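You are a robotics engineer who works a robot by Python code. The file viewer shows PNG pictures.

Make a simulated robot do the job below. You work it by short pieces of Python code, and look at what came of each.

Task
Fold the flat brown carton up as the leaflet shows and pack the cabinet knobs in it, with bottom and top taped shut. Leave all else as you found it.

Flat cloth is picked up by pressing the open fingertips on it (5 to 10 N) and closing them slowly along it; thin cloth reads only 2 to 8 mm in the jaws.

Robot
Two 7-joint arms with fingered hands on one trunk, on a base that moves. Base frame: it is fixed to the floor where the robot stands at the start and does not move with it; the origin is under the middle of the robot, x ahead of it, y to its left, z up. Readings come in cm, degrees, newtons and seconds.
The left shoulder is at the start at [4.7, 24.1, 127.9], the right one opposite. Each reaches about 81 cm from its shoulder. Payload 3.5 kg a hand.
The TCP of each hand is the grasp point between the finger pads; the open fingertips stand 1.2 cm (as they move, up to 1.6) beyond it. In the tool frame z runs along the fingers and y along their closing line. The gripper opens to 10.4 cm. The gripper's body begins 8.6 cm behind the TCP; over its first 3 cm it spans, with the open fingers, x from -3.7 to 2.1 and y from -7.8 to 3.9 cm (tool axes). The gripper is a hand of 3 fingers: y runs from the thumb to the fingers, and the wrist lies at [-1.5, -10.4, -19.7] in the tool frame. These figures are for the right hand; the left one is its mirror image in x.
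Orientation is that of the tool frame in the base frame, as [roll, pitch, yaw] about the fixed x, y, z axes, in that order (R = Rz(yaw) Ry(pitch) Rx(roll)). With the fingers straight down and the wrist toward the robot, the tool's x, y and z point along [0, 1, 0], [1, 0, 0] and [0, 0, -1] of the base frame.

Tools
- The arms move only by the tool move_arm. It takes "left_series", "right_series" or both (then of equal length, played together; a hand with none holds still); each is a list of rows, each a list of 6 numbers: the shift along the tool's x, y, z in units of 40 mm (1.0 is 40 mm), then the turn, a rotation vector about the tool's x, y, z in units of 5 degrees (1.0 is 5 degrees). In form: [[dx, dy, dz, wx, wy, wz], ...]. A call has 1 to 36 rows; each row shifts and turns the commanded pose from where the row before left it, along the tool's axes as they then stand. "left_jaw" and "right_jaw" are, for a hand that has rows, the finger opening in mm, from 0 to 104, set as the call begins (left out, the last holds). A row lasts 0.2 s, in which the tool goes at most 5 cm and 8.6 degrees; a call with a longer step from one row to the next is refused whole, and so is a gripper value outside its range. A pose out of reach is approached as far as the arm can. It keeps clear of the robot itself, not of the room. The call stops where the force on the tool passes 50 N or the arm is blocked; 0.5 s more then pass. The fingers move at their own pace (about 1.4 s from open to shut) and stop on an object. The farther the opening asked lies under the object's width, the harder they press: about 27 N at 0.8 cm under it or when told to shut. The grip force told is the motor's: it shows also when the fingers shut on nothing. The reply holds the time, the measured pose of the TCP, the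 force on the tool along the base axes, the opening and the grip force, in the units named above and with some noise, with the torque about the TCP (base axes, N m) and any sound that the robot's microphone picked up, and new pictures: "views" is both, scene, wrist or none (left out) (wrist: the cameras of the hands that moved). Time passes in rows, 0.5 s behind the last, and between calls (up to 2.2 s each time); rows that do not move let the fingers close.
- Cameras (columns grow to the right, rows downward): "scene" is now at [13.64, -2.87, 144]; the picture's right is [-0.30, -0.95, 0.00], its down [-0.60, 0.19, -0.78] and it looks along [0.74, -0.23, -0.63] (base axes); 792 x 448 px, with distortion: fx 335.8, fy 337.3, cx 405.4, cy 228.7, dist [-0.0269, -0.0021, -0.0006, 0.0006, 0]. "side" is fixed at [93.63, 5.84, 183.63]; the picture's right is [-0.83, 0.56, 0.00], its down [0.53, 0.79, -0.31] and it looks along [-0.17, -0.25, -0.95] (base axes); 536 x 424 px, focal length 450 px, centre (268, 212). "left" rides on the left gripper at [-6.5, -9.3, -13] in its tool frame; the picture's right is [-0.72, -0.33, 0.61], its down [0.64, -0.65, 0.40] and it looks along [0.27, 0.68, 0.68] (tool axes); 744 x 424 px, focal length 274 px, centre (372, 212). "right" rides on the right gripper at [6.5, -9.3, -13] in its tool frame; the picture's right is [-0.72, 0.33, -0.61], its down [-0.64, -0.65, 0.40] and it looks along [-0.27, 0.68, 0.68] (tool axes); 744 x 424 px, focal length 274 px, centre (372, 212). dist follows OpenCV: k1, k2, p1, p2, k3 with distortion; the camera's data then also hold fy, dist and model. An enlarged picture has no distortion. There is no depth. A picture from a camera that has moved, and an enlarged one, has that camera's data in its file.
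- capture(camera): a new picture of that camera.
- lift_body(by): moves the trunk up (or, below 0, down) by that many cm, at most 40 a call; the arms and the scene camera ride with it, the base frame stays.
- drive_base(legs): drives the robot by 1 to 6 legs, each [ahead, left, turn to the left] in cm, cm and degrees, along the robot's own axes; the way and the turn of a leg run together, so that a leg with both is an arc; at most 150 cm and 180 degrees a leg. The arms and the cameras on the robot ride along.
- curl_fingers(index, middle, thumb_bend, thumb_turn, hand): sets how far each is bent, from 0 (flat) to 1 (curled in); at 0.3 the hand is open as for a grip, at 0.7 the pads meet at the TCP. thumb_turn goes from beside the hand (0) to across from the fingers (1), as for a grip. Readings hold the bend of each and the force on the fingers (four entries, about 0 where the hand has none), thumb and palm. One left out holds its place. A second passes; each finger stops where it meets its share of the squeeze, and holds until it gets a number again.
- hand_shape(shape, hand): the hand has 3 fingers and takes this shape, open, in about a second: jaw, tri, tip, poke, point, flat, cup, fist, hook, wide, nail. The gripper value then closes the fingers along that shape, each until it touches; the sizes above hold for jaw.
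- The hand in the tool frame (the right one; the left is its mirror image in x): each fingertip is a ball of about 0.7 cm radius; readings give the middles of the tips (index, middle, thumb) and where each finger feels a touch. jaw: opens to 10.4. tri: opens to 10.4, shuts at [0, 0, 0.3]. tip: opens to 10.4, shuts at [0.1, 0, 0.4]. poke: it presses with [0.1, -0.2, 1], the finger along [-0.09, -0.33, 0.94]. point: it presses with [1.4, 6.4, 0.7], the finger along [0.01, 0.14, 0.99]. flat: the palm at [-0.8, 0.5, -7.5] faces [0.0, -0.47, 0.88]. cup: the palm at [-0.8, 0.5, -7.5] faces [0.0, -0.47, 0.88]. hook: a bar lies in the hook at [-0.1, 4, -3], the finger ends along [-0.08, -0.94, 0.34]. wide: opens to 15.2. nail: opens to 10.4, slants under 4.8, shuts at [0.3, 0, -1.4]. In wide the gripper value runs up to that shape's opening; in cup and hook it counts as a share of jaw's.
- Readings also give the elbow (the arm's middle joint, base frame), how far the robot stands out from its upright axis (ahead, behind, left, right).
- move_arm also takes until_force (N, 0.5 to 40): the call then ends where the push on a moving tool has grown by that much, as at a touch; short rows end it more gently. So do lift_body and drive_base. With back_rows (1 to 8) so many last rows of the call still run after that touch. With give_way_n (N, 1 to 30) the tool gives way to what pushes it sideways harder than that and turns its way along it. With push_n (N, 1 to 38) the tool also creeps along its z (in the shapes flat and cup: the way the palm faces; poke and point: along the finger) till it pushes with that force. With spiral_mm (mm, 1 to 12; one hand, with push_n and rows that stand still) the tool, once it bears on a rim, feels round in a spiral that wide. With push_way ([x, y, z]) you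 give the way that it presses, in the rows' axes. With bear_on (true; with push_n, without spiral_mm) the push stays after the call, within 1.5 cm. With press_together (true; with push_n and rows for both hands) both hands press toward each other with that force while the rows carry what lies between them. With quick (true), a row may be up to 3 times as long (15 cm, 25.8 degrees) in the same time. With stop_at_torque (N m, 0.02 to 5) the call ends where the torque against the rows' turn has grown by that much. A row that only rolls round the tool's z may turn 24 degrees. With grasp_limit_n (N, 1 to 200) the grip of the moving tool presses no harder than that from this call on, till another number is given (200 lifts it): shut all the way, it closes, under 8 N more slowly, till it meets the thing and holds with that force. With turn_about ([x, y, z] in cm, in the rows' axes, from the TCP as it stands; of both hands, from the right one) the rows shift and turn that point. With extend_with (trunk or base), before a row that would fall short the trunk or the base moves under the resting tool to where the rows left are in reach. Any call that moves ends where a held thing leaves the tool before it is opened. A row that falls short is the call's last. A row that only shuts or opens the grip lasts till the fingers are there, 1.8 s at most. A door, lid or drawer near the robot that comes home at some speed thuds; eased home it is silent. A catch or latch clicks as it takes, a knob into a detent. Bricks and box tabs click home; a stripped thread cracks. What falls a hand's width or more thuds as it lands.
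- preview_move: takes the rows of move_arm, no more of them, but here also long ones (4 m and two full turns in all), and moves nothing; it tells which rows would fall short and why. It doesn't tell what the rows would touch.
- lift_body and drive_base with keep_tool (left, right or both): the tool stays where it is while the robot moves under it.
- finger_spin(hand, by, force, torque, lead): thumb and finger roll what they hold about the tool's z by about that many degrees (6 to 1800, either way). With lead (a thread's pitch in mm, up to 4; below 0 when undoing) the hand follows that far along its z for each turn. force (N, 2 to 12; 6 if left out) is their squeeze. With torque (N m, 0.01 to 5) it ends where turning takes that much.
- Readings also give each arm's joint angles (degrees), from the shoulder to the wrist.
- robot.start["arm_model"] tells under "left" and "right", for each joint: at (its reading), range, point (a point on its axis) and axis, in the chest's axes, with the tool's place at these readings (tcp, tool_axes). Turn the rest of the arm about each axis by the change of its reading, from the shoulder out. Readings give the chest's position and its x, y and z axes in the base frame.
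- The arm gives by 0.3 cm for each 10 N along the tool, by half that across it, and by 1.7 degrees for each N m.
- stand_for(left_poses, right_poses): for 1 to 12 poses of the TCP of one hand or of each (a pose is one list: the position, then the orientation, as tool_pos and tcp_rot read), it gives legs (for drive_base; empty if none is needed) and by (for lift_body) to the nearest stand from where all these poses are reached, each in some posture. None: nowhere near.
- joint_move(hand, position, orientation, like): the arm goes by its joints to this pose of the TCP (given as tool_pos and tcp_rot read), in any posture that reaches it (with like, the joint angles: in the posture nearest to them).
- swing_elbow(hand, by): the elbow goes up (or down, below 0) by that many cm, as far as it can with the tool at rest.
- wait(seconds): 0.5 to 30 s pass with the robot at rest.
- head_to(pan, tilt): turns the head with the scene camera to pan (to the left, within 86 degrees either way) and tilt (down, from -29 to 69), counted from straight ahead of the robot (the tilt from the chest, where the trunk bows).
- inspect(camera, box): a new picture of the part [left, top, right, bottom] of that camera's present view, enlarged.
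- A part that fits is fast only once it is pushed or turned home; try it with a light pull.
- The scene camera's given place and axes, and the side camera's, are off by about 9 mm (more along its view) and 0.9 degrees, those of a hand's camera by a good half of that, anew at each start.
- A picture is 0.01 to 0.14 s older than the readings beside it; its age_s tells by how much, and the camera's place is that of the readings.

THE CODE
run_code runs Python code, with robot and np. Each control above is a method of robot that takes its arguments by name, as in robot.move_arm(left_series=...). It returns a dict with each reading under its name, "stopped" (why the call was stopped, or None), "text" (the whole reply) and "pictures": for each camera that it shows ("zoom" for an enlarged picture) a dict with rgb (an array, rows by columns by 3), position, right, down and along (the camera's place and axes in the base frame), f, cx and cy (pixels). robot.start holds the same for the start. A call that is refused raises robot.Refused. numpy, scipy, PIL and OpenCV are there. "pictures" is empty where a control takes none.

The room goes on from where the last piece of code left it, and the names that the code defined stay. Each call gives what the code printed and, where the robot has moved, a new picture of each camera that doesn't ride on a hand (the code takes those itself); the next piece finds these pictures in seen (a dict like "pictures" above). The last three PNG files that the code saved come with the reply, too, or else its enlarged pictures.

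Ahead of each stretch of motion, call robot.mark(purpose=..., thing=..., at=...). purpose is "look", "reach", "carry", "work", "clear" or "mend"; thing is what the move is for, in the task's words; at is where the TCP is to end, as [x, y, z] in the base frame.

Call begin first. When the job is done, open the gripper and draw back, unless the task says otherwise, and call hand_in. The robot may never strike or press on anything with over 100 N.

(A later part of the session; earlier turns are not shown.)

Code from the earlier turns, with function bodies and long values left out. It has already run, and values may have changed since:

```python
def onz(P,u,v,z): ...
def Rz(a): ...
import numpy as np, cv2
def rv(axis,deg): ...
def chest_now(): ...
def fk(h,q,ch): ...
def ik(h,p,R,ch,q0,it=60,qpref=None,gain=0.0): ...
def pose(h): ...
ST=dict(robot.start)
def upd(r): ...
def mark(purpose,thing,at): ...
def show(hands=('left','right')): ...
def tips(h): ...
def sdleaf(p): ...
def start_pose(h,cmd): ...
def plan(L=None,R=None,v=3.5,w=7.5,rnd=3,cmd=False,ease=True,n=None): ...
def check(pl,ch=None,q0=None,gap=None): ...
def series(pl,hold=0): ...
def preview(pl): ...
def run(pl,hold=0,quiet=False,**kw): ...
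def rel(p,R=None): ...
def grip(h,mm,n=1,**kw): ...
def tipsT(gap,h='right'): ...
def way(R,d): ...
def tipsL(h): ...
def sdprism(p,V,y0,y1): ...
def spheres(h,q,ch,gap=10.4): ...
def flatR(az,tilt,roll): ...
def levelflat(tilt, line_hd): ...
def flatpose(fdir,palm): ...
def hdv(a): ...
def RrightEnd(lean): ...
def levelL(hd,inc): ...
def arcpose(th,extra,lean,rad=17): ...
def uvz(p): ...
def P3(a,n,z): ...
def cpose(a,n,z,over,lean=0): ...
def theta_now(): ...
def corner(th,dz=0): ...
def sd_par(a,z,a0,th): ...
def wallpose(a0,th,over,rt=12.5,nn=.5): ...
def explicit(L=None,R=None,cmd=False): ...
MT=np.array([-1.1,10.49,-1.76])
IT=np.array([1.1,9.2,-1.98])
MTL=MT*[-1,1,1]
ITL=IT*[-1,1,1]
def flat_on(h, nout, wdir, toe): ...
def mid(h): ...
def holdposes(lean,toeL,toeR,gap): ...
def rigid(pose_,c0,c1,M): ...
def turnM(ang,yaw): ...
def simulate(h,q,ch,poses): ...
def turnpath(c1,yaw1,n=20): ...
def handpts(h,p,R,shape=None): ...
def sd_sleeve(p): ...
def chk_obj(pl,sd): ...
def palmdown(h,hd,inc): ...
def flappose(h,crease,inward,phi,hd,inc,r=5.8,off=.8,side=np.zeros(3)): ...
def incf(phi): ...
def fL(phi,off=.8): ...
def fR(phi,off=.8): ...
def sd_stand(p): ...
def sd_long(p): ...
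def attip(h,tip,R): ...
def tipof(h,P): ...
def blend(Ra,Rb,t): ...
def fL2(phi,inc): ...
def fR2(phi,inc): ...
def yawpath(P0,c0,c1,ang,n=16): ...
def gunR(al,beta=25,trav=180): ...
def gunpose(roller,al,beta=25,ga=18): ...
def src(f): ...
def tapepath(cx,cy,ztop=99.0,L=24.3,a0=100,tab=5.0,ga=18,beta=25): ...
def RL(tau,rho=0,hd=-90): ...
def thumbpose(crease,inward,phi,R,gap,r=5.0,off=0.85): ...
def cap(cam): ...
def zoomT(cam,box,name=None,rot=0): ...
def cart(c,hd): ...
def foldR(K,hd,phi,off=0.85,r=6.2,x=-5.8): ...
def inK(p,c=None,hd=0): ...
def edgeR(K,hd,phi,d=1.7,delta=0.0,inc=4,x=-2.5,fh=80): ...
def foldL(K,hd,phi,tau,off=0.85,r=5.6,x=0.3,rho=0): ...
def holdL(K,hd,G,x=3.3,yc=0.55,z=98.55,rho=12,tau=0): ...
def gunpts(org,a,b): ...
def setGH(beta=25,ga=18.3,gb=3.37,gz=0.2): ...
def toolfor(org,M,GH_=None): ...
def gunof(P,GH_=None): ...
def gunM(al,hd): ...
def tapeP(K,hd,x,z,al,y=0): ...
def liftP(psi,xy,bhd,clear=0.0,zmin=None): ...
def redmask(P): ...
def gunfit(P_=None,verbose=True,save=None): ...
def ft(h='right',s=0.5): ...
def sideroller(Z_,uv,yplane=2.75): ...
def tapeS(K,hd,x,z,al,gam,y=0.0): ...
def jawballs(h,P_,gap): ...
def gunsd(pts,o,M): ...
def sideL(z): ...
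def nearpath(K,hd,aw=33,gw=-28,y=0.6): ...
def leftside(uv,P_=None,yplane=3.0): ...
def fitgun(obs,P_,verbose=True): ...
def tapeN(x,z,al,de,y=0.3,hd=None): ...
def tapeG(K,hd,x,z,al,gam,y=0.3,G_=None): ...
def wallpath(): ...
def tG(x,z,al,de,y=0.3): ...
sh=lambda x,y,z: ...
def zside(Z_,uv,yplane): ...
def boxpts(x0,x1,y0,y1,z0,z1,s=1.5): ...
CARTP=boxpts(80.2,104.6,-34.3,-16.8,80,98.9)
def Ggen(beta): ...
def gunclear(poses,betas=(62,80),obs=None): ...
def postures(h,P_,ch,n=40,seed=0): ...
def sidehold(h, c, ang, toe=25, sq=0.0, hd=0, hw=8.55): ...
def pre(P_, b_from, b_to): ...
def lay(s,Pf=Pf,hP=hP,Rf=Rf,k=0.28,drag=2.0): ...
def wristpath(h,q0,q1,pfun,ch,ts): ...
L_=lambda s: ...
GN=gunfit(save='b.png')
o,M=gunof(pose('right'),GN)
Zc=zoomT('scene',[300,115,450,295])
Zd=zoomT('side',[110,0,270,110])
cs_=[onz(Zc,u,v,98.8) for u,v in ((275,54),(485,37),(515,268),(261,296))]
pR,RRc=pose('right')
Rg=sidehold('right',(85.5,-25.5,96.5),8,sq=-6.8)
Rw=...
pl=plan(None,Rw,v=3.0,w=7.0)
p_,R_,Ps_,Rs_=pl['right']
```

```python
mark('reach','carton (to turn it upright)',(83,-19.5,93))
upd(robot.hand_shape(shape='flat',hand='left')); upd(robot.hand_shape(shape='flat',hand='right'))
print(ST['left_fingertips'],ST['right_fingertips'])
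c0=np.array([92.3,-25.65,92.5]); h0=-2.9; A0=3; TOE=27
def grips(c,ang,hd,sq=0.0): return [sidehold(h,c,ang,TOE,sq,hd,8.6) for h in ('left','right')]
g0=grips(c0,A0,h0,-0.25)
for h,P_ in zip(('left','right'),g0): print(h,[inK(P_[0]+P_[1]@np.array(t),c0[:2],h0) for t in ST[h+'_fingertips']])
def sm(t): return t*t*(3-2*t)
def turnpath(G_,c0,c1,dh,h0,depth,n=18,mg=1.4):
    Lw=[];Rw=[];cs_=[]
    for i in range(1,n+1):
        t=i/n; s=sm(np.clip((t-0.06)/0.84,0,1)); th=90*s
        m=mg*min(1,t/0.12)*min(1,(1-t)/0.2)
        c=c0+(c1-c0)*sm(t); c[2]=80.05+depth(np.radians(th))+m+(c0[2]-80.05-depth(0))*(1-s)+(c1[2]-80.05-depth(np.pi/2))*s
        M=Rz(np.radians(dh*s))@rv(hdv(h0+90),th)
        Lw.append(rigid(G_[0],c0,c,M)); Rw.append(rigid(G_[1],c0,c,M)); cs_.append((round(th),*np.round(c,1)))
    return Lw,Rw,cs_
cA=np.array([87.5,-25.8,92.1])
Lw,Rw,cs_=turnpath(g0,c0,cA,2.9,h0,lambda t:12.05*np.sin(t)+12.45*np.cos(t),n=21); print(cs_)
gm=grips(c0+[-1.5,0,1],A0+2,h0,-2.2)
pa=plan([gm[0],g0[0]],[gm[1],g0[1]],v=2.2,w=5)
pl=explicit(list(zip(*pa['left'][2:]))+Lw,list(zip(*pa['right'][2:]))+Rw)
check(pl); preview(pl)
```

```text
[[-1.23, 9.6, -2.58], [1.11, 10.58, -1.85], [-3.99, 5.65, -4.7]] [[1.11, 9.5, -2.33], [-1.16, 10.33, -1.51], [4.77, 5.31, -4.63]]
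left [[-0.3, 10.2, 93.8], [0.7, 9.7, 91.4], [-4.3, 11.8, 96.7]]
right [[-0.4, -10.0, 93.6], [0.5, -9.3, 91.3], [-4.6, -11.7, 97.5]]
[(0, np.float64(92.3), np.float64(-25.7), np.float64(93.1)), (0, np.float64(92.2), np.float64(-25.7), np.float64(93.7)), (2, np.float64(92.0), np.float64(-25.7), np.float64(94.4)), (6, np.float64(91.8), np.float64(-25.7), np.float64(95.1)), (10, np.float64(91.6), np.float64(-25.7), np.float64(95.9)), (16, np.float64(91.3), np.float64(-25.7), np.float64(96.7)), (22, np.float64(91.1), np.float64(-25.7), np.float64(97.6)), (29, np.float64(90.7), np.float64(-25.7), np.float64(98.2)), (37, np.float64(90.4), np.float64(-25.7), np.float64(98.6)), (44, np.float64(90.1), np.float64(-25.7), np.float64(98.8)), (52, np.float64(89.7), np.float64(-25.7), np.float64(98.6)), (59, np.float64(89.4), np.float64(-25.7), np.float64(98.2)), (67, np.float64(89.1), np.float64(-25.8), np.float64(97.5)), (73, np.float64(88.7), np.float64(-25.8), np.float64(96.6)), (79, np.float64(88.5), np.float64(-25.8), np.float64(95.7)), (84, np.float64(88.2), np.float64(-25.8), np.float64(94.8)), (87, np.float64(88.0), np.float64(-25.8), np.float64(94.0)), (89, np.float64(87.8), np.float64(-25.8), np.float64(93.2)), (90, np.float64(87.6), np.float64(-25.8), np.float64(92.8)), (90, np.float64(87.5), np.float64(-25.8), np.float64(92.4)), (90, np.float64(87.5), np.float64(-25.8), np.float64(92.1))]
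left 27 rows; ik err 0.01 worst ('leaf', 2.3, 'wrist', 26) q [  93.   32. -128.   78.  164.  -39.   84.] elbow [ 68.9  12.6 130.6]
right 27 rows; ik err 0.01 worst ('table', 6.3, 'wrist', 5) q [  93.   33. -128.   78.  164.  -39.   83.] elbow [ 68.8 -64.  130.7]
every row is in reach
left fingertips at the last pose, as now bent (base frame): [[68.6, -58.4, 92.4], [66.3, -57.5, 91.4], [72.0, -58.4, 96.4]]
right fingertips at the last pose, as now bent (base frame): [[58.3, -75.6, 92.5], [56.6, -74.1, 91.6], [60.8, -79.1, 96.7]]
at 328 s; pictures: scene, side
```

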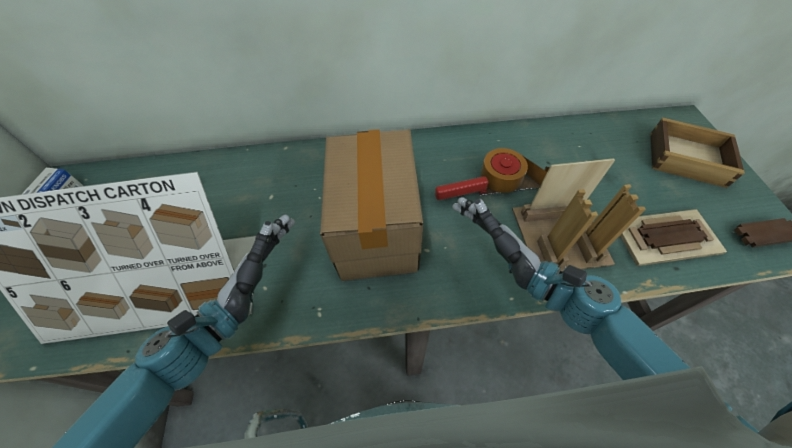

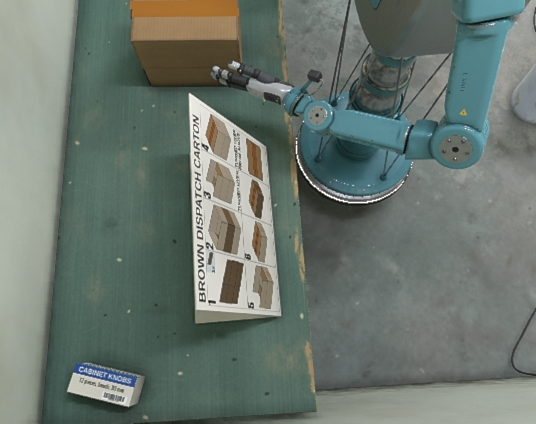

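```python
r=robot.capture(camera='side'); print([k for k in r if 'tips' in k])
ch=chest_now(); Q0={h:np.array(ST[h+'_joint angles'],float) for h in ('left','right')}
def swing(h,q,ch,dz):
    p,R,pts,_=fk(h,q,ch); z0=pts[3][2]
    for k in range(400):
        if fk(h,q,ch)[2][3][2]<=z0+dz: break
        q2=q.copy(); q2[2]+=1.0; q2,e=ik(h,p,R,ch,q2)
        if fk(h,q2,ch)[2][3][2]>fk(h,q,ch)[2][3][2]: break
        q=q2
    return q
for TOE,A0,XA in ((27,3,85.5),(33,3,85),(33,12,85),(38,3,84)):
    g0=grips(c0,A0,h0,-0.25); gm=grips(c0+[-1.5,0,1],A0+2,h0,-2.2); cA=np.array([XA,-25.8,92.1])
    Lw,Rw,cs_=turnpath(g0,c0,cA,2.9,h0,lambda t:12.05*np.sin(t)+12.45*np.cos(t),n=21)
    pa=plan([gm[0],g0[0]],[gm[1],g0[1]],v=2.2,w=5)
    for dz in (0,-2,-3.5):
        for h,w in (('left',Lw),('right',Rw)):
            q=swing(h,Q0[h],ch,dz) if dz else Q0[h]
            q2,inf=simulate(h,q,ch,list(zip(*pa[h][2:]))+w); print(TOE,A0,dz,h,np.round(fk(h,q,ch)[2][3]),np.round(q2),inf)
```

```text
[]
27 3 0 left [ 40.  16. 107.] [  95.   34. -130.   84.  164.  -35.   84.] {'step': 20, 'margin': 0, 'err': 0.01, 'min6': 3, 'worst': ('leaf', 2.8, 'wrist')}
27 3 0 right [ 37. -63. 106.] [  95.   35. -130.   85.  164.  -35.   83.] {'step': 31, 'margin': 0, 'err': 0.01, 'min6': 0, 'worst': ('table', 6.3, 'wrist')}
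27 3 -2 left [ 37.  12. 105.] [ 42.  31. -44.  84.  89. -74. 118.] {'step': 38, 'margin': 31, 'err': 0.01, 'min6': 13, 'worst': ('leaf', 2.8, 'wrist')}
27 3 -2 right [ 36. -58. 104.] [ 31.  16. -16.  85.  68. -95. 113.] {'step': 21, 'margin': 19, 'err': 0.01, 'min6': 31, 'worst': ('table', 6.3, 'wrist')}
27 3 -3.5 left [ 36.   7. 104.] [ 34.  21. -25.  84.  75. -88. 116.] {'step': 20, 'margin': 26, 'err': 0.01, 'min6': 33, 'worst': ('leaf', 2.8, 'wrist')}
27 3 -3.5 right [ 37. -48. 103.] [  30.   -5.    9.   85.   42. -113.  100.] {'step': 13, 'margin': 1, 'err': 0.01, 'min6': 56, 'worst': ('table', 6.3, 'wrist')}
33 3 0 left [ 40.  16. 107.] [  84.   40. -116.   82.  156.  -41.   80.] {'step': 17, 'margin': 8, 'err': 0.01, 'min6': 5, 'worst': ('leaf', 1.1, 'wrist')}
33 3 0 right [ 37. -63. 106.] [ 47.  39. -57.  83. 107. -65. 104.] {'step': 28, 'margin': 32, 'err': 0.01, 'min6': 11, 'worst': ('rack', 5.9, 'wrist')}
33 3 -2 left [ 37.  12. 105.] [ 44.  36. -51.  82. 102. -68. 106.] {'step': 19, 'margin': 35, 'err': 0.01, 'min6': 26, 'worst': ('leaf', 1.1, 'wrist')}
33 3 -2 right [ 36. -58. 104.] [ 32.  24. -23.  83.  83. -87. 106.] {'step': 17, 'margin': 28, 'err': 0.01, 'min6': 39, 'worst': ('rack', 5.9, 'wrist')}
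33 3 -3.5 left [ 36.   7. 104.] [ 35.  27. -30.  82.  87. -82. 107.] {'step': 17, 'margin': 33, 'err': 0.01, 'min6': 40, 'worst': ('leaf', 1.1, 'wrist')}
33 3 -3.5 right [ 37. -48. 103.] [  28.    2.    4.   83.   56. -109.   98.] {'step': 13, 'margin': 6, 'err': 0.01, 'min6': 61, 'worst': ('rack', 5.9, 'wrist')}
33 12 0 left [ 40.  16. 107.] [  83.   35. -116.   71.  159.  -53.   84.] {'step': 15, 'margin': 5, 'err': 0.01, 'min6': 7, 'worst': ('leaf', -0.3, 'wrist')}
33 12 0 right [ 37. -63. 106.] [ 53.  35. -61.  72. 113. -72. 106.] {'step': 25, 'margin': 33, 'err': 0.01, 'min6': 10, 'worst': ('rack', 5.6, 'wrist')}
33 12 -2 left [ 37.  12. 105.] [ 50.  32. -54.  71. 108. -75. 107.] {'step': 17, 'margin': 37, 'err': 0.01, 'min6': 27, 'worst': ('leaf', -0.3, 'wrist')}
33 12 -2 right [ 36. -58. 104.] [ 38.  21. -24.  72.  85. -92. 109.] {'step': 14, 'margin': 22, 'err': 0.01, 'min6': 39, 'worst': ('rack', 5.6, 'wrist')}
33 12 -3.5 left [ 36.   7. 104.] [ 41.  24. -32.  71.  90. -87. 109.] {'step': 14, 'margin': 27, 'err': 0.01, 'min6': 39, 'worst': ('leaf', -0.3, 'wrist')}
33 12 -3.5 right [ 37. -48. 103.] [  35.    2.    5.   72.   56. -112.  102.] {'step': 11, 'margin': 3, 'err': 0.01, 'min6': 61, 'worst': ('rack', 5.6, 'wrist')}
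38 3 0 left [ 40.  16. 107.] [ 63.  45. -85.  82. 134. -52.  85.] {'step': 15, 'margin': 24, 'err': 0.0, 'min6': 21, 'worst': ('leaf', -0.3, 'wrist')}
38 3 0 right [ 37. -63. 106.] [ 43.  40. -52.  82. 111. -67.  95.] {'step': 17, 'margin': 36, 'err': 0.01, 'min6': 26, 'worst': ('rack', 3.4, 'wrist')}
38 3 -2 left [ 37.  12. 105.] [ 41.  38. -49.  82. 108. -69.  96.] {'step': 15, 'margin': 39, 'err': 0.0, 'min6': 30, 'worst': ('leaf', -0.3, 'wrist')}
38 3 -2 right [ 36. -58. 104.] [ 31.  28. -26.  82.  92. -84.  98.] {'step': 15, 'margin': 31, 'err': 0.0, 'min6': 42, 'worst': ('rack', 3.4, 'wrist')}
38 3 -3.5 left [ 36.   7. 104.] [ 33.  30. -31.  82.  95. -80.  99.] {'step': 14, 'margin': 35, 'err': 0.0, 'min6': 40, 'worst': ('leaf', -0.3, 'wrist')}
38 3 -3.5 right [ 37. -48. 103.] [  26.    7.    2.   82.   66. -106.   94.] {'step': 12, 'margin': 9, 'err': 0.01, 'min6': 64, 'worst': ('rack', 3.4, 'wrist')}
at 328 s; pictures: none, as the robot has not moved
```

```python
upd(robot.swing_elbow(hand='left',by=-3.3)); t1=(ST['left_fingertips'],ST['right_fingertips'])
upd(robot.swing_elbow(hand='right',by=-1.8)); show()
print(t1); print(ST['left_fingertips'],ST['right_fingertips'], ST['left_bend'],ST['right_bend'])
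```

```text
t 330.5 stopped: None base [ 38.4 -25.3   0.2] chest z 132.68
left p [ 76.72 -13.51  97.36] z [ 0.14 -0.99 -0.04] y [ 0.98  0.14 -0.13] F [-0.9  0.5 -0.3] M [-0.04  0.   -0.03] gap 0.02 grip 0.1
   q [-14.  20.  -6. 102. 107. -35.   0.] elbow [ 36.2   8.5 104.8] ff [0.0, 0.1, 0.0, 0.0, 0.1, 0.0] ('leaf', 6.7, 'palm')
right p [ 76.14 -38.42  97.55] z [ 0.14  0.99 -0.04] y [ 0.98 -0.14 -0.13] F [ 0.3 -0.4  0.1] M [0.02 0.02 0.01] gap 0.03 grip 0.0
   q [-15.  21.  -6. 103. 109. -35.  -1.] elbow [ 36.2 -59.9 104.8] ff [0.0, 0.1, 0.0, 0.1, 0.1, 0.0] ('rack', 9.9, 'wrist')
([[-1.23, 9.6, -2.58], [1.11, 10.58, -1.85], [-3.99, 5.65, -4.7]], [[1.17, 9.73, -2.57], [-1.13, 10.59, -1.93], [4.01, 5.7, -4.67]])
[[-1.23, 9.6, -2.58], [1.11, 10.58, -1.85], [-3.99, 5.65, -4.7]] [[1.17, 9.73, -2.57], [-1.13, 10.59, -1.93], [4.01, 5.7, -4.67]] [0.0, 0.0, 0.7, 0.0] [0.0, 0.0, 0.7, 0.0]
at 330 s; pictures: scene, side
```

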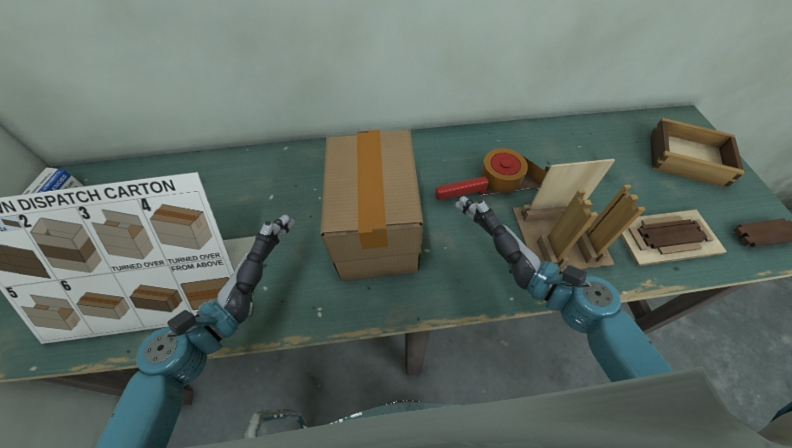

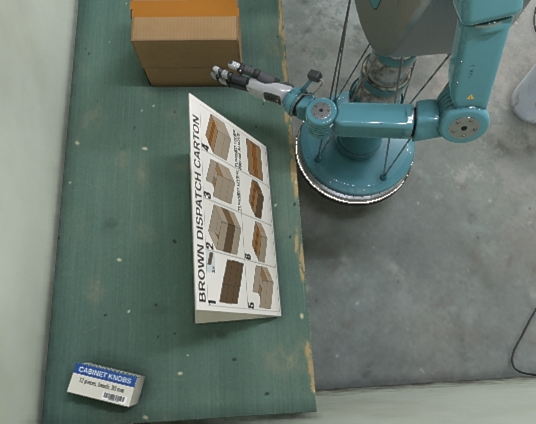

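```python
IT0,MT0,ITL0,MTL0=IT.copy(),MT.copy(),ITL.copy(),MTL.copy()
IT=np.array([1.17,9.7,-2.5]); MT=np.array([-1.13,10.59,-1.92]); ITL=np.array([-1.23,9.6,-2.5]); MTL=np.array([1.11,10.58,-1.85])
print(mid('left'),mid('right'))
TOE,A0=27,-3; cA=np.array([85,-25.8,92.1])
g0=grips(c0,A0,h0,-0.15); gm=grips(c0+[-1.5,0,1],A0+3,h0,-2.2)
for h,P_ in zip(('left','right'),g0): print(h,[inK(P_[0]+P_[1]@np.array(t),c0[:2],h0) for t in ST[h+'_fingertips']], 'wrist',np.round(P_[0]+P_[1]@np.array([1.5 if h=='left' else -1.5,-10.4,-19.7]),1))
Lw,Rw,cs_=turnpath(g0,c0,cA,2.9,h0,lambda t:12.05*np.sin(t)+12.45*np.cos(t),n=21)
pa=plan([gm[0],g0[0]],[gm[1],g0[1]],v=2.2,w=5)
pl=explicit(list(zip(*pa['left'][2:]))+Lw,list(zip(*pa['right'][2:]))+Rw)
check(pl); preview(pl)
for h in ('left','right'): print(simulate(h,np.array(ST[h+'_joint angles'],float),chest_now(),list(zip(*pl[h][2:])))[1])
```

```text
[-0.06 10.09 -2.17] [ 0.02 10.14 -2.21]
left [[-0.7, 9.6, 93.6], [0.7, 9.5, 91.4], [-5.3, 10.6, 95.9]] wrist [71.5  0.4 90.7]
right [[-0.6, -9.6, 93.6], [0.7, -9.5, 91.4], [-5.3, -10.6, 96.0]] wrist [ 68.9 -49.4  90.7]
left 28 rows; ik err 0.01 worst ('leaf', 2.0, 'wrist', 6) q [ 31.  23. -26.  90.  75. -87. 102.] elbow [ 57.6   9.2 108.9]
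right 28 rows; ik err 0.01 worst ('table', 4.6, 'wrist', 6) q [ 29.  20. -20.  91.  71. -91. 102.] elbow [ 57.1 -58.9 107.9]
every row is in reach
left fingertips at the last pose, as now bent (base frame): [[65.9, -57.6, 92.8], [64.1, -56.4, 91.4], [68.5, -57.8, 97.4]]
right fingertips at the last pose, as now bent (base frame): [[56.4, -74.0, 92.8], [54.5, -72.9, 91.5], [57.9, -76.2, 97.5]]
{'step': 22, 'margin': 27, 'err': 0.01, 'min6': 31, 'worst': ('leaf', 2.0, 'wrist')}
{'step': 26, 'margin': 23, 'err': 0.01, 'min6': 23, 'worst': ('table', 4.6, 'wrist')}
at 330 s; pictures: scene, side
```

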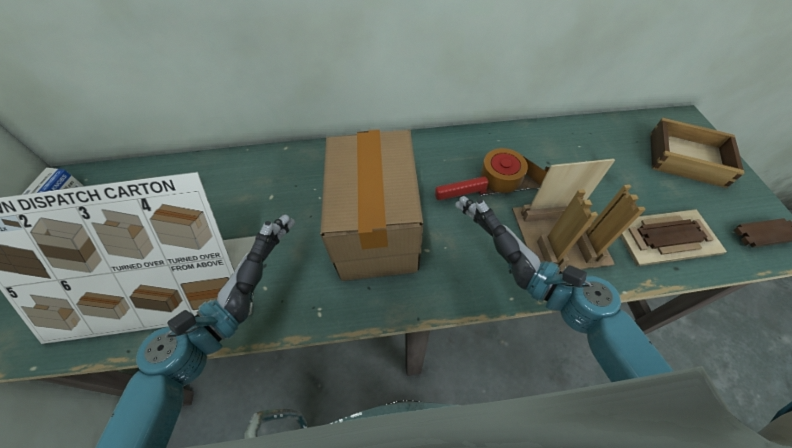

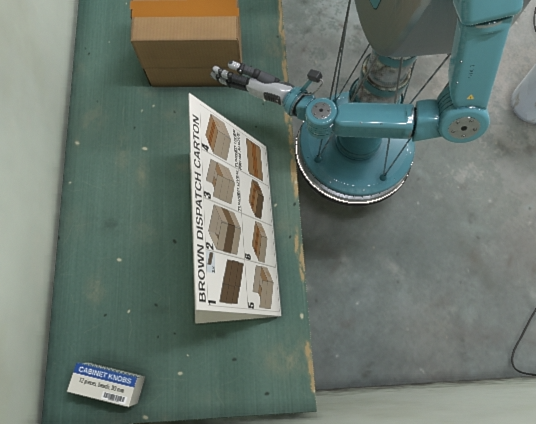

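```python
A0=2
g0=grips(c0,A0,h0,-0.15); gm=grips(c0+[-1.5,0,1],A0+2,h0,-2.2)
pa=plan([gm[0],g0[0]],[gm[1],g0[1]],v=2.2,w=5); check(pa)
mark('reach','carton (to turn it upright)',g0[1][0])
r=run(pa)
for h in ('left','right'): print(h,[inK(t,c0[:2],h0) for t in tips(h)])
zoomT('scene',[250,115,500,295],'a.png'); zoomT('side',[110,0,330,150],'b.png');
```

```text
left 7 rows; ik err 0.0 worst ('leaf', 3.1, 'wrist', 6) q [  4.   9.  -9.  75. 107. -43. -28.] elbow [ 45.4   2.8 102.8]
right 7 rows; ik err 0.0 worst ('table', 6.5, 'wrist', 6) q [ -1.   7.  -9.  80. 106. -36. -28.] elbow [ 42.8 -52.6 102.4]
t 332.4 stopped: None base [ 38.4 -25.3   0.2] chest z 132.56
left p [ 82.84 -18.55  90.82] z [ 0.06 -0.97 -0.22] y [0.99 0.04 0.11] F [-0.   1.3  0.3] M [-0.01  0.02  0.09] gap 0.02 grip 0.0
   q [  4.  11. -11.  75. 110. -42. -30.] elbow [ 45.8   3.7 102.8] ff [0.6, 0.1, 0.0, 0.0, 0.1, 0.0] ('leaf', 3.0, 'wrist')
right p [ 82.4  -31.37  91.06] z [ 0.16  0.97 -0.2 ] y [ 0.98 -0.15  0.09] F [-0.2 -0.6  0.1] M [-0.01  0.   -0.05] gap 0.03 grip 0.1
   q [ -1.   8. -11.  81. 109. -34. -28.] elbow [ 42.9 -53.  102.5] ff [0.5, 0.0, 0.1, 0.0, 0.1, 0.1] ('table', 6.6, 'wrist')
  > left joints allow a turn about the tool's z of: [40.0, -10.0]
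  > right joints allow a turn about the tool's z of: [10.0, -60.0]
  > left_touch: [[-1.25, 9.63, -1.9], -, -]
  > right_touch: [[1.31, 9.59, -1.93], -, -]
left [[-0.5, 9.6, 93.5], [0.6, 9.7, 91.3], [-5.1, 10.7, 96.4]]
right [[-0.3, -9.4, 93.6], [0.8, -9.4, 91.3], [-4.8, -10.5, 96.4]]
at 332 s; pictures: scene, side, a.png, b.png
```

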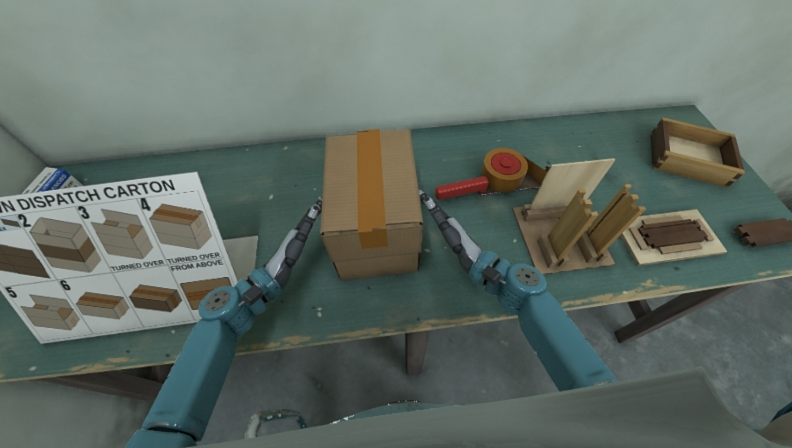

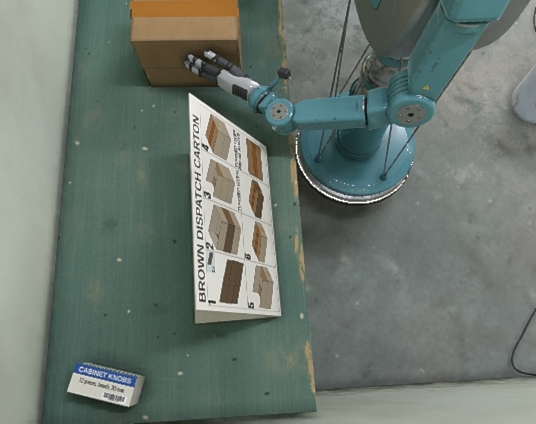

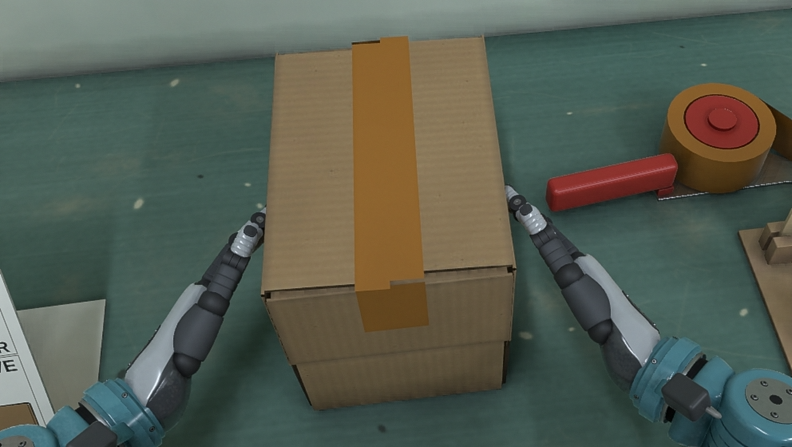

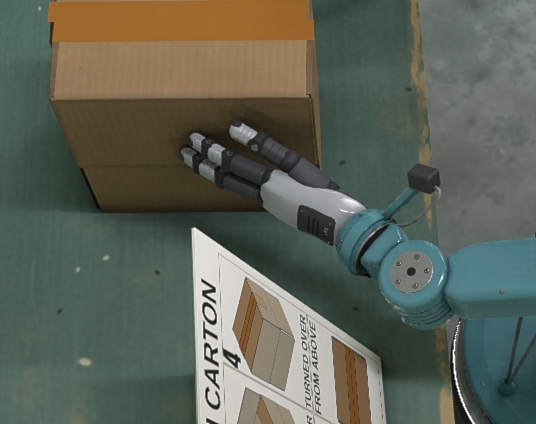

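```python
mark('carry','carton (turn it upright, first quarter turn)',Rw[-1][0])
r=upd(robot.move_arm(left_series=[[0.]*6]*5,right_series=[[0.]*6]*5,push_n=7,press_together=True)); show()
for h in ('left','right'): print(h,[inK(t,c0[:2],h0) for t in tips(h)])
print(r['text'][:600])
```

```text
t 333.9 stopped: None base [ 38.4 -25.3   0.2] chest z 132.56
left p [ 83.06 -18.91  90.79] z [ 0.08 -0.97 -0.22] y [0.99 0.06 0.11] F [0.8 4.9 1.1] M [-0.13 -0.    0.51] gap 0.02 grip 0.1
   q [  4.  10. -11.  76. 109. -40. -30.] elbow [ 45.2   3.1 102.9] ff [4.9, 0.8, 0.0, 0.0, 0.1, 0.0] ('leaf', 3.3, 'wrist')
right p [ 82.32 -31.01  91.12] z [ 0.18  0.96 -0.2 ] y [ 0.98 -0.16  0.09] F [-1.1 -4.9  0.6] M [ 0.07  0.02 -0.53] gap 0.03 grip 0.1
   q [ -1.   7. -11.  81. 108. -33. -28.] elbow [ 42.7 -52.8 102.2] ff [2.1, 3.1, 0.1, 0.0, 0.0, 0.0] ('table', 6.6, 'wrist')
  > left joints allow a turn about the tool's z of: [40.0, -10.0]
  > right joints allow a turn about the tool's z of: [10.0, -60.0]
  > left_touch: [[-1.12, 9.59, -1.99], [0.86, 10.61, -1.4], -]
  > right_touch: [[1.29, 9.89, -2.11], [-1.0, 10.68, -1.58], -]
left [[-0.4, 9.5, 93.5], [0.9, 9.6, 91.3], [-4.9, 10.5, 96.3]]
right [[-0.4, -9.4, 93.8], [0.9, -9.4, 91.5], [-4.9, -10.2, 96.5]]
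time: 333.9
left_tool_pos: [62.02, -58.4, 90.79]
left_tcp_rot: [153.0, 75.9, 36.6]
left_ft_force: [3.2, 3.8, 1.1]
left_mean force: [1.72, 2.78, 0.24]
left_moment: [-0.11, 0.06, 0.51]
left_finger_gap: 0.02
left_gripper_force: 0.1
left_shape: flat
left_bend: [0.0, 0.0, 0.7, 0.0]
left_finger forces: [4.9, 0.8, 0.0, 0.0, 0.1, 0.0]
left_fingertips: [[-1.14, 9.69, -2.51], [1.12, 10.71, -1.97], [-3.99, 5.65, -4.7]]
left_touch: [[-1.12, 9.59, -1.99], [0.86, 10.61, -1.4], -]
left_joint angles: [3.6, 9.9, -11.1, 75.5, 109.2, -40.2, -29.5]
left_elbow: [40.52, -20.18, 102.94]
right_tool_pos: [55.25, -68.4
at 334 s; pictures: scene, side
```

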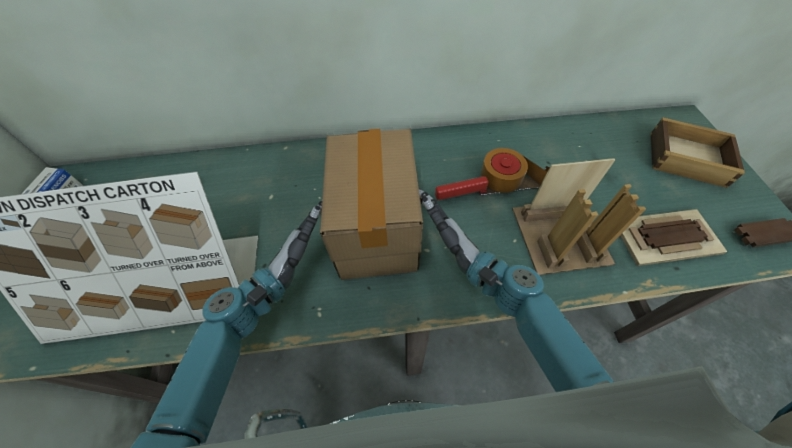

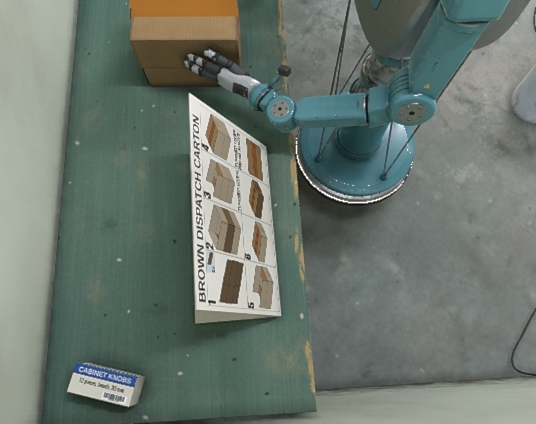

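```python
Gm=[pose('left'),pose('right')]
cA=np.array([85,-25.8,92.15])
Lw,Rw,cs_=turnpath(Gm,c0,cA,2.9,h0,lambda t:12.05*np.sin(t)+12.45*np.cos(t),n=25)
pl=explicit(Lw,Rw); check(pl)
r=run(pl,push_n=7,press_together=True)
for h in ('left','right'): print(h,np.round(tips(h),1).tolist())
zoomT('scene',[230,100,530,330],'a.png'); zoomT('side',[110,0,330,150],'b.png');
```

```text
left 25 rows; ik err 0.01 worst ('leaf', 3.4, 'wrist', 0) q [ 35.  23. -29.  86.  77. -89. 105.] elbow [ 59.3   9.  109.8]
right 25 rows; ik err 0.01 worst ('table', 7.1, 'wrist', 0) q [ 33.  17. -20.  86.  71. -95. 105.] elbow [ 58.9 -57.5 108.5]
t 339.4 stopped: None base [ 38.4 -25.3   0.2] chest z 132.54
left p [ 83.08 -19.53 101.66] z [-0.23 -0.96 -0.16] y [ 0.11  0.14 -0.98] F [-0.   8.6  5.6] M [ 0.92 -0.15  0.23] gap 0.02 grip 0.0
   q [ 35.  21. -27.  86.  74. -92. 106.] elbow [ 59.8   8.2 109.4] ff [9.0, 0.0, 0.0, 0.0, 0.1, 0.0] ('leaf', 4.5, 'wrist')
right p [ 83.61 -31.57 101.86] z [-0.21  0.96 -0.16] y [ 0.1  -0.14 -0.99] F [-0.1 -4.5  3.9] M [-0.53 -0.13 -0.11] gap 9.61 grip 0.0
   q [ 33.  16. -19.  86.  68. -97. 104.] elbow [ 59.2 -57.  108.5] ff [3.6, 1.7, 0.1, 0.1, 0.0, 0.0] ('rack', 11.9, 'fore')
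  > left joints allow a turn about the tool's z of: [150.0, -60.0]
  > right joints allow a turn about the tool's z of: [60.0, -150.0]
  > left_touch: [[-1.35, 9.47, -1.93], -, -]
  > right_touch: [[1.34, 9.51, -1.87], [-0.92, 10.49, -1.28], -]
left [[85.9, -16.3, 92.7], [83.8, -16.0, 91.5], [88.6, -15.2, 97.2]]
right [[86.2, -34.9, 93.0], [84.1, -35.0, 91.6], [89.1, -35.9, 97.3]]
at 339 s; pictures: scene, side, a.png, b.png
```

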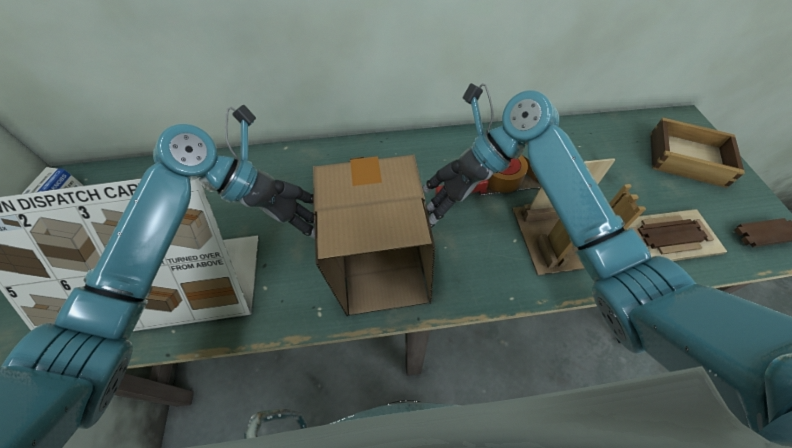

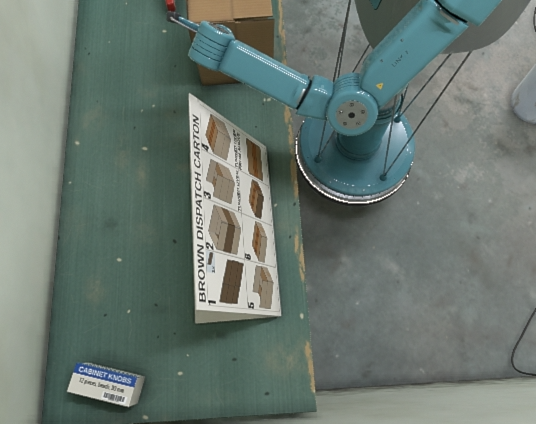

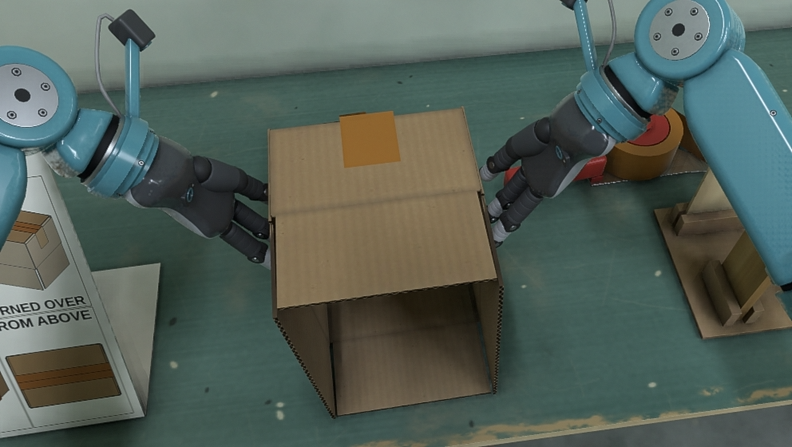

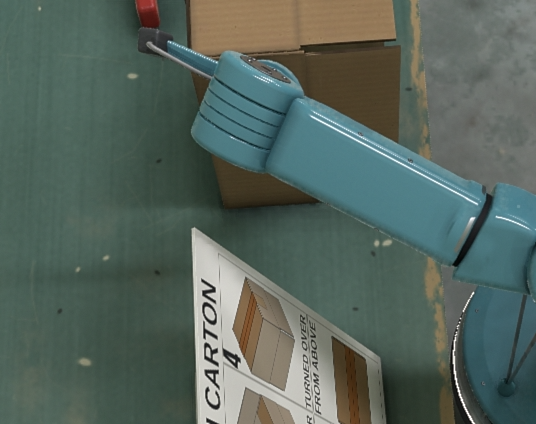

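```python
Zc=zoomT('scene',[230,100,530,330])
print(np.round([onz(Zc,u,v,104.15) for u,v in ((269,129),(465,109),(500,278),(276,308))],1), np.round([onz(Zc,u,v,80.05) for u,v in ((334,417),(497,392))],1))
IT[2]=-2.42; ITL[2]=-2.3
cA=np.array([85.0,-25.65,92.1]); hA=0.0; A0=4
gE=[pose('left'),pose('right')]
back=[grips(cA+[0,0,0.6*np.sin(np.radians(a*2))],a,hA,s) for a,s in ((88,-1.2),(70,-1.8),(50,-1.8),(30,-1.8),(12,-1.5),(A0,-0.15))]
pb=plan([g[0] for g in back],[g[1] for g in back],v=2.6,w=7.5,rnd=1); check(pb); preview(pb)
cB=np.array([82.0,-26.0,86.6])
Lw,Rw,cs_=turnpath(back[-1],cA,cB,0,hA,lambda t:6.4*np.sin(t)+12.05*np.cos(t),n=24)
for h,w in (('left',Lw),('right',Rw)):
    q,inf=simulate(h,np.array(ST[h+'_joint angles'],float),chest_now(),list(zip(*pb[h][2:]))); print(np.round(q),inf)
    q,inf=simulate(h,q,chest_now(),w); print(np.round(q),inf)
```

```text
[[ 91.  -16.4 104.2]
 [ 91.  -33.8 104.2]
 [ 73.2 -33.8 104.2]
 [ 72.9 -17.1 104.2]] [[ 72.7 -17.8  80. ]
 [ 73.1 -35.2  80. ]]
left 14 rows; ik err 0.01 worst ('leaf', 4.2, 'wrist', 0) q [-11.  13. -13.  91. 113. -34. -26.] elbow [ 37.4   5.  103.2]
right 14 rows; ik err 0.01 worst ('table', 8.0, 'wrist', 13) q [-12.  10.  -8.  91. 106. -38. -24.] elbow [ 36.9 -54.2 103. ]
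every row is in reach
left fingertips at the last pose, as now bent (base frame): [[64.1, -57.3, 93.3], [65.0, -57.9, 91.1], [61.5, -53.8, 96.3]]
right fingertips at the last pose, as now bent (base frame): [[55.0, -72.5, 93.2], [56.1, -73.0, 90.9], [50.8, -71.8, 96.2]]
[-11.  13. -13.  91. 113. -34. -26.] {'step': 27, 'margin': 26, 'err': 0.01, 'min6': 23, 'worst': ('leaf', 4.2, 'wrist')}
[ 28.  22. -28.  84.  76. -84. 105.] {'step': 31, 'margin': 24, 'err': 0.01, 'min6': 13, 'worst': ('leaf', 1.9, 'wrist')}
[-12.  10.  -8.  91. 106. -38. -24.] {'step': 21, 'margin': 20, 'err': 0.01, 'min6': 32, 'worst': ('table', 8.0, 'wrist')}
[ 26.  18. -20.  84.  71. -91. 101.] {'step': 18, 'margin': 24, 'err': 0.01, 'min6': 27, 'worst': ('table', 8.4, 'wrist')}
at 339 s; pictures: scene, side, 607_zoom.png
```

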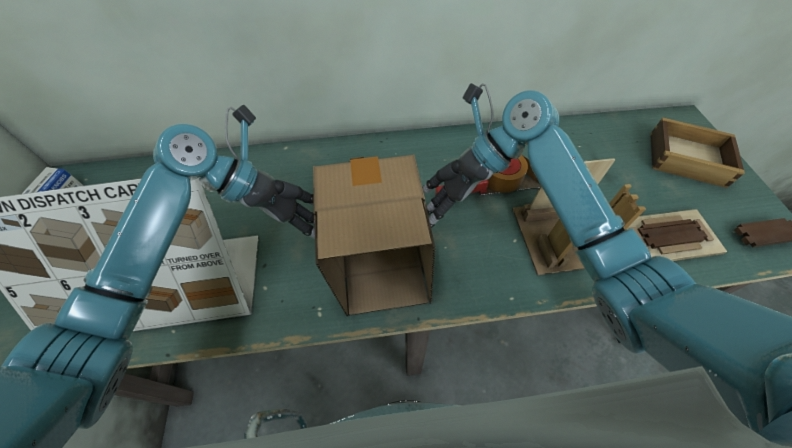

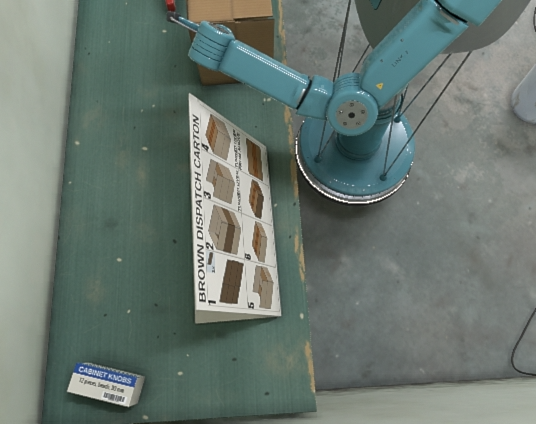

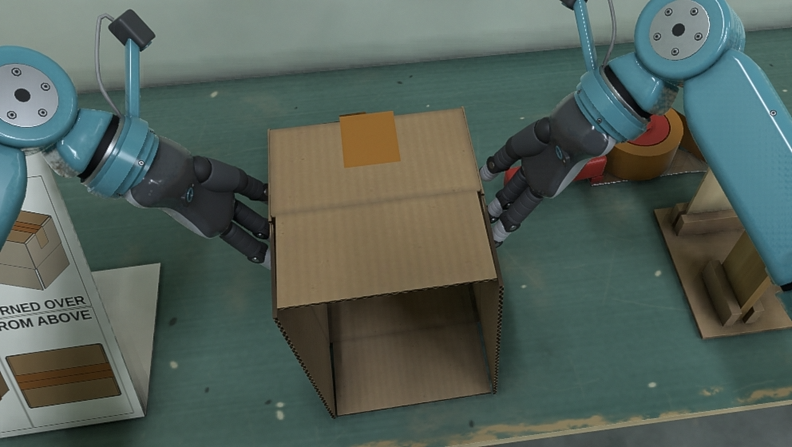

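```python
A0=1
back=[grips(cA+[0,0,0.6*np.sin(np.radians(a*2))],a,hA,s) for a,s in ((89,-1.2),(70,-1.8),(50,-1.8),(30,-1.8),(10,-1.5),(A0,0.0))]
pb=plan([g[0] for g in back],[g[1] for g in back],v=2.6,w=7.0,rnd=1); check(pb)
mark('reach','carton (new grip for the second quarter turn)',back[-1][1][0])
r=run(pb)
for h in ('left','right'): print(h,np.round(tips(h),1).tolist())
zoomT('scene',[230,100,530,330],'a.png');
```

```text
left 15 rows; ik err 0.01 worst ('leaf', 4.1, 'wrist', 0) q [-11.  11. -11.  88. 115. -38. -33.] elbow [ 37.5   3.6 102.9]
right 15 rows; ik err 0.01 worst ('table', 6.8, 'wrist', 14) q [-12.   7.  -6.  88. 109. -41. -31.] elbow [ 37.2 -53.  102.8]
t 342.9 stopped: None base [ 38.4 -25.3   0.2] chest z 132.56
left p [ 75.17 -19.82  91.22] z [ 0.12 -0.99 -0.1 ] y [0.99 0.11 0.07] F [0.5 4.3 1. ] M [-0.01 -0.05  0.42] gap 0.02 grip 0.1
   q [-12.   7.  -8.  86. 114. -41. -33.] elbow [ 37.3   1.5 102.7] ff [1.7, 2.6, 0.0, 0.1, 0.0, 0.0] ('table', 6.3, 'wrist')
right p [ 75.01 -31.57  90.92] z [ 0.13  0.98 -0.14] y [ 0.99 -0.12  0.07] F [ 0.4 -3.8  0.6] M [-0.02 -0.03 -0.42] gap 0.01 grip 0.0
   q [-12.   8.  -8.  88. 112. -40. -32.] elbow [ 36.7 -53.1 103. ] ff [1.3, 2.7, 0.1, 0.0, 0.0, 0.0] ('table', 6.9, 'wrist')
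  > left joints allow a turn about the tool's z of: [70.0, -10.0]
  > right joints allow a turn about the tool's z of: [10.0, -80.0]
  > left_touch: [[-1.29, 9.73, -2.15], [0.96, 10.69, -1.57], -]
  > right_touch: [[1.21, 9.71, -2.1], [-1.03, 10.78, -1.68], -]
left [[84.5, -16.3, 93.4], [85.7, -16.3, 91.1], [80.0, -15.0, 96.0]]
right [[84.3, -35.2, 93.3], [85.5, -35.2, 91.0], [79.8, -36.2, 96.0]]
at 343 s; pictures: scene, side, a.png
```

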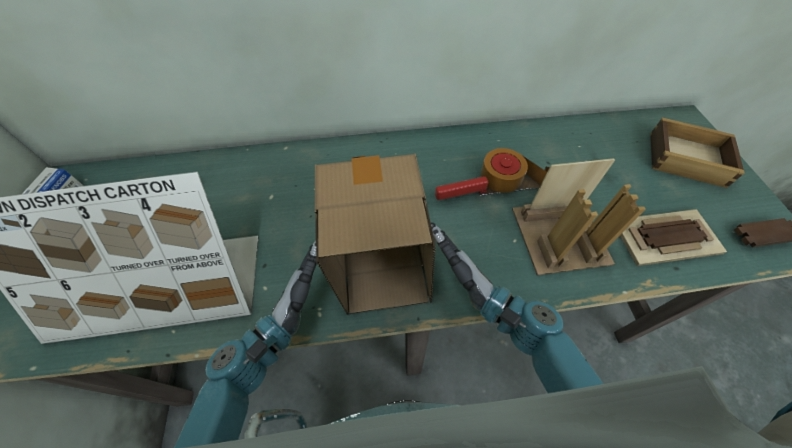

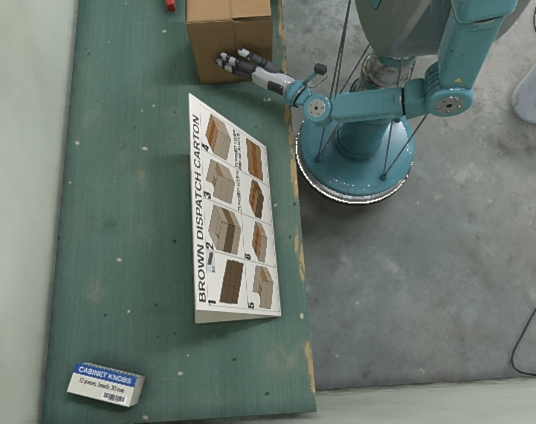

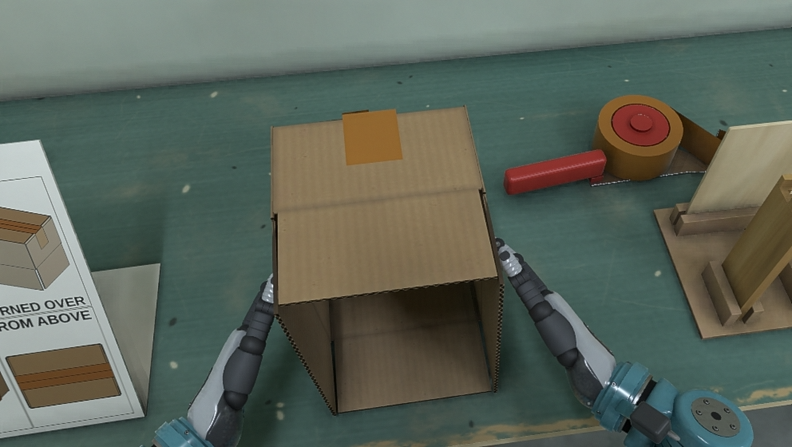

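```python
Gm=[pose('left'),pose('right')]; cA=np.array([85.0,-25.75,92.2]); cB=np.array([82.2,-26.2,86.7])
Lw,Rw,cs_=turnpath(Gm,cA,cB,-2.0,0,lambda t:6.4*np.sin(t)+12.05*np.cos(t),n=24)
pl=explicit([Gm[0]]+Lw,[Gm[1]]+Rw); check(pl)
mark('carry','carton (second quarter turn, onto its bottom)',Rw[-1][0])
r=run(pl,push_n=6,press_together=True)
for h in ('left','right'): print(h,np.round(tips(h),1).tolist())
zoomT('scene',[230,130,530,360],'a.png'); zoomT('side',[110,0,330,150],'b.png');
```

```text
left 25 rows; ik err 0.01 worst ('leaf', 3.0, 'wrist', 24) q [ 26.  19. -24.  87.  70. -86. 104.] elbow [ 55.5   7.3 106.8]
right 25 rows; ik err 0.01 worst ('table', 6.8, 'wrist', 0) q [ 22.  18. -19.  91.  67. -88. 105.] elbow [ 53.9 -58.  105.9]
t 348.4 stopped: None base [ 38.4 -25.3   0.2] chest z 132.47
left p [ 81.26 -20.3   96.47] z [-0.15 -0.98 -0.14] y [ 0.07  0.13 -0.99] F [0.6 6.3 0.4] M [ 0.6  -0.06  0.04] gap 0.02 grip 0.0
   q [ 26.  17. -22.  86.  67. -88. 104.] elbow [ 55.5   6.4 106.4] ff [2.4, 3.9, 0.1, 0.0, 0.0, 0.0] ('leaf', 2.9, 'wrist')
right p [ 80.7  -31.96  96.72] z [-0.13  0.98 -0.15] y [ 0.07 -0.14 -0.99] F [-0.3 -5.6 -0.2] M [-0.54  0.05 -0.02] gap 0.01 grip 0.0
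   q [ 22.  17. -18.  91.  65. -90. 104.] elbow [ 54.3 -57.8 106. ] ff [1.4, 4.5, 0.0, 0.0, 0.0, 0.1] ('rack', 9.7, 'fore')
  > left joints allow a turn about the tool's z of: [140.0, -70.0]
  > right joints allow a turn about the tool's z of: [70.0, -150.0]
  > left_touch: [[-1.26, 9.63, -1.97], [0.94, 10.47, -1.4], -]
  > right_touch: [[1.22, 9.54, -2.01], [-0.95, 10.59, -1.64], -]
left [[83.4, -16.9, 87.4], [81.2, -16.9, 86.1], [86.3, -15.6, 91.7]]
right [[82.9, -35.7, 87.6], [80.6, -35.6, 86.4], [85.7, -36.8, 92.0]]
at 348 s; pictures: scene, side, a.png, b.png
```

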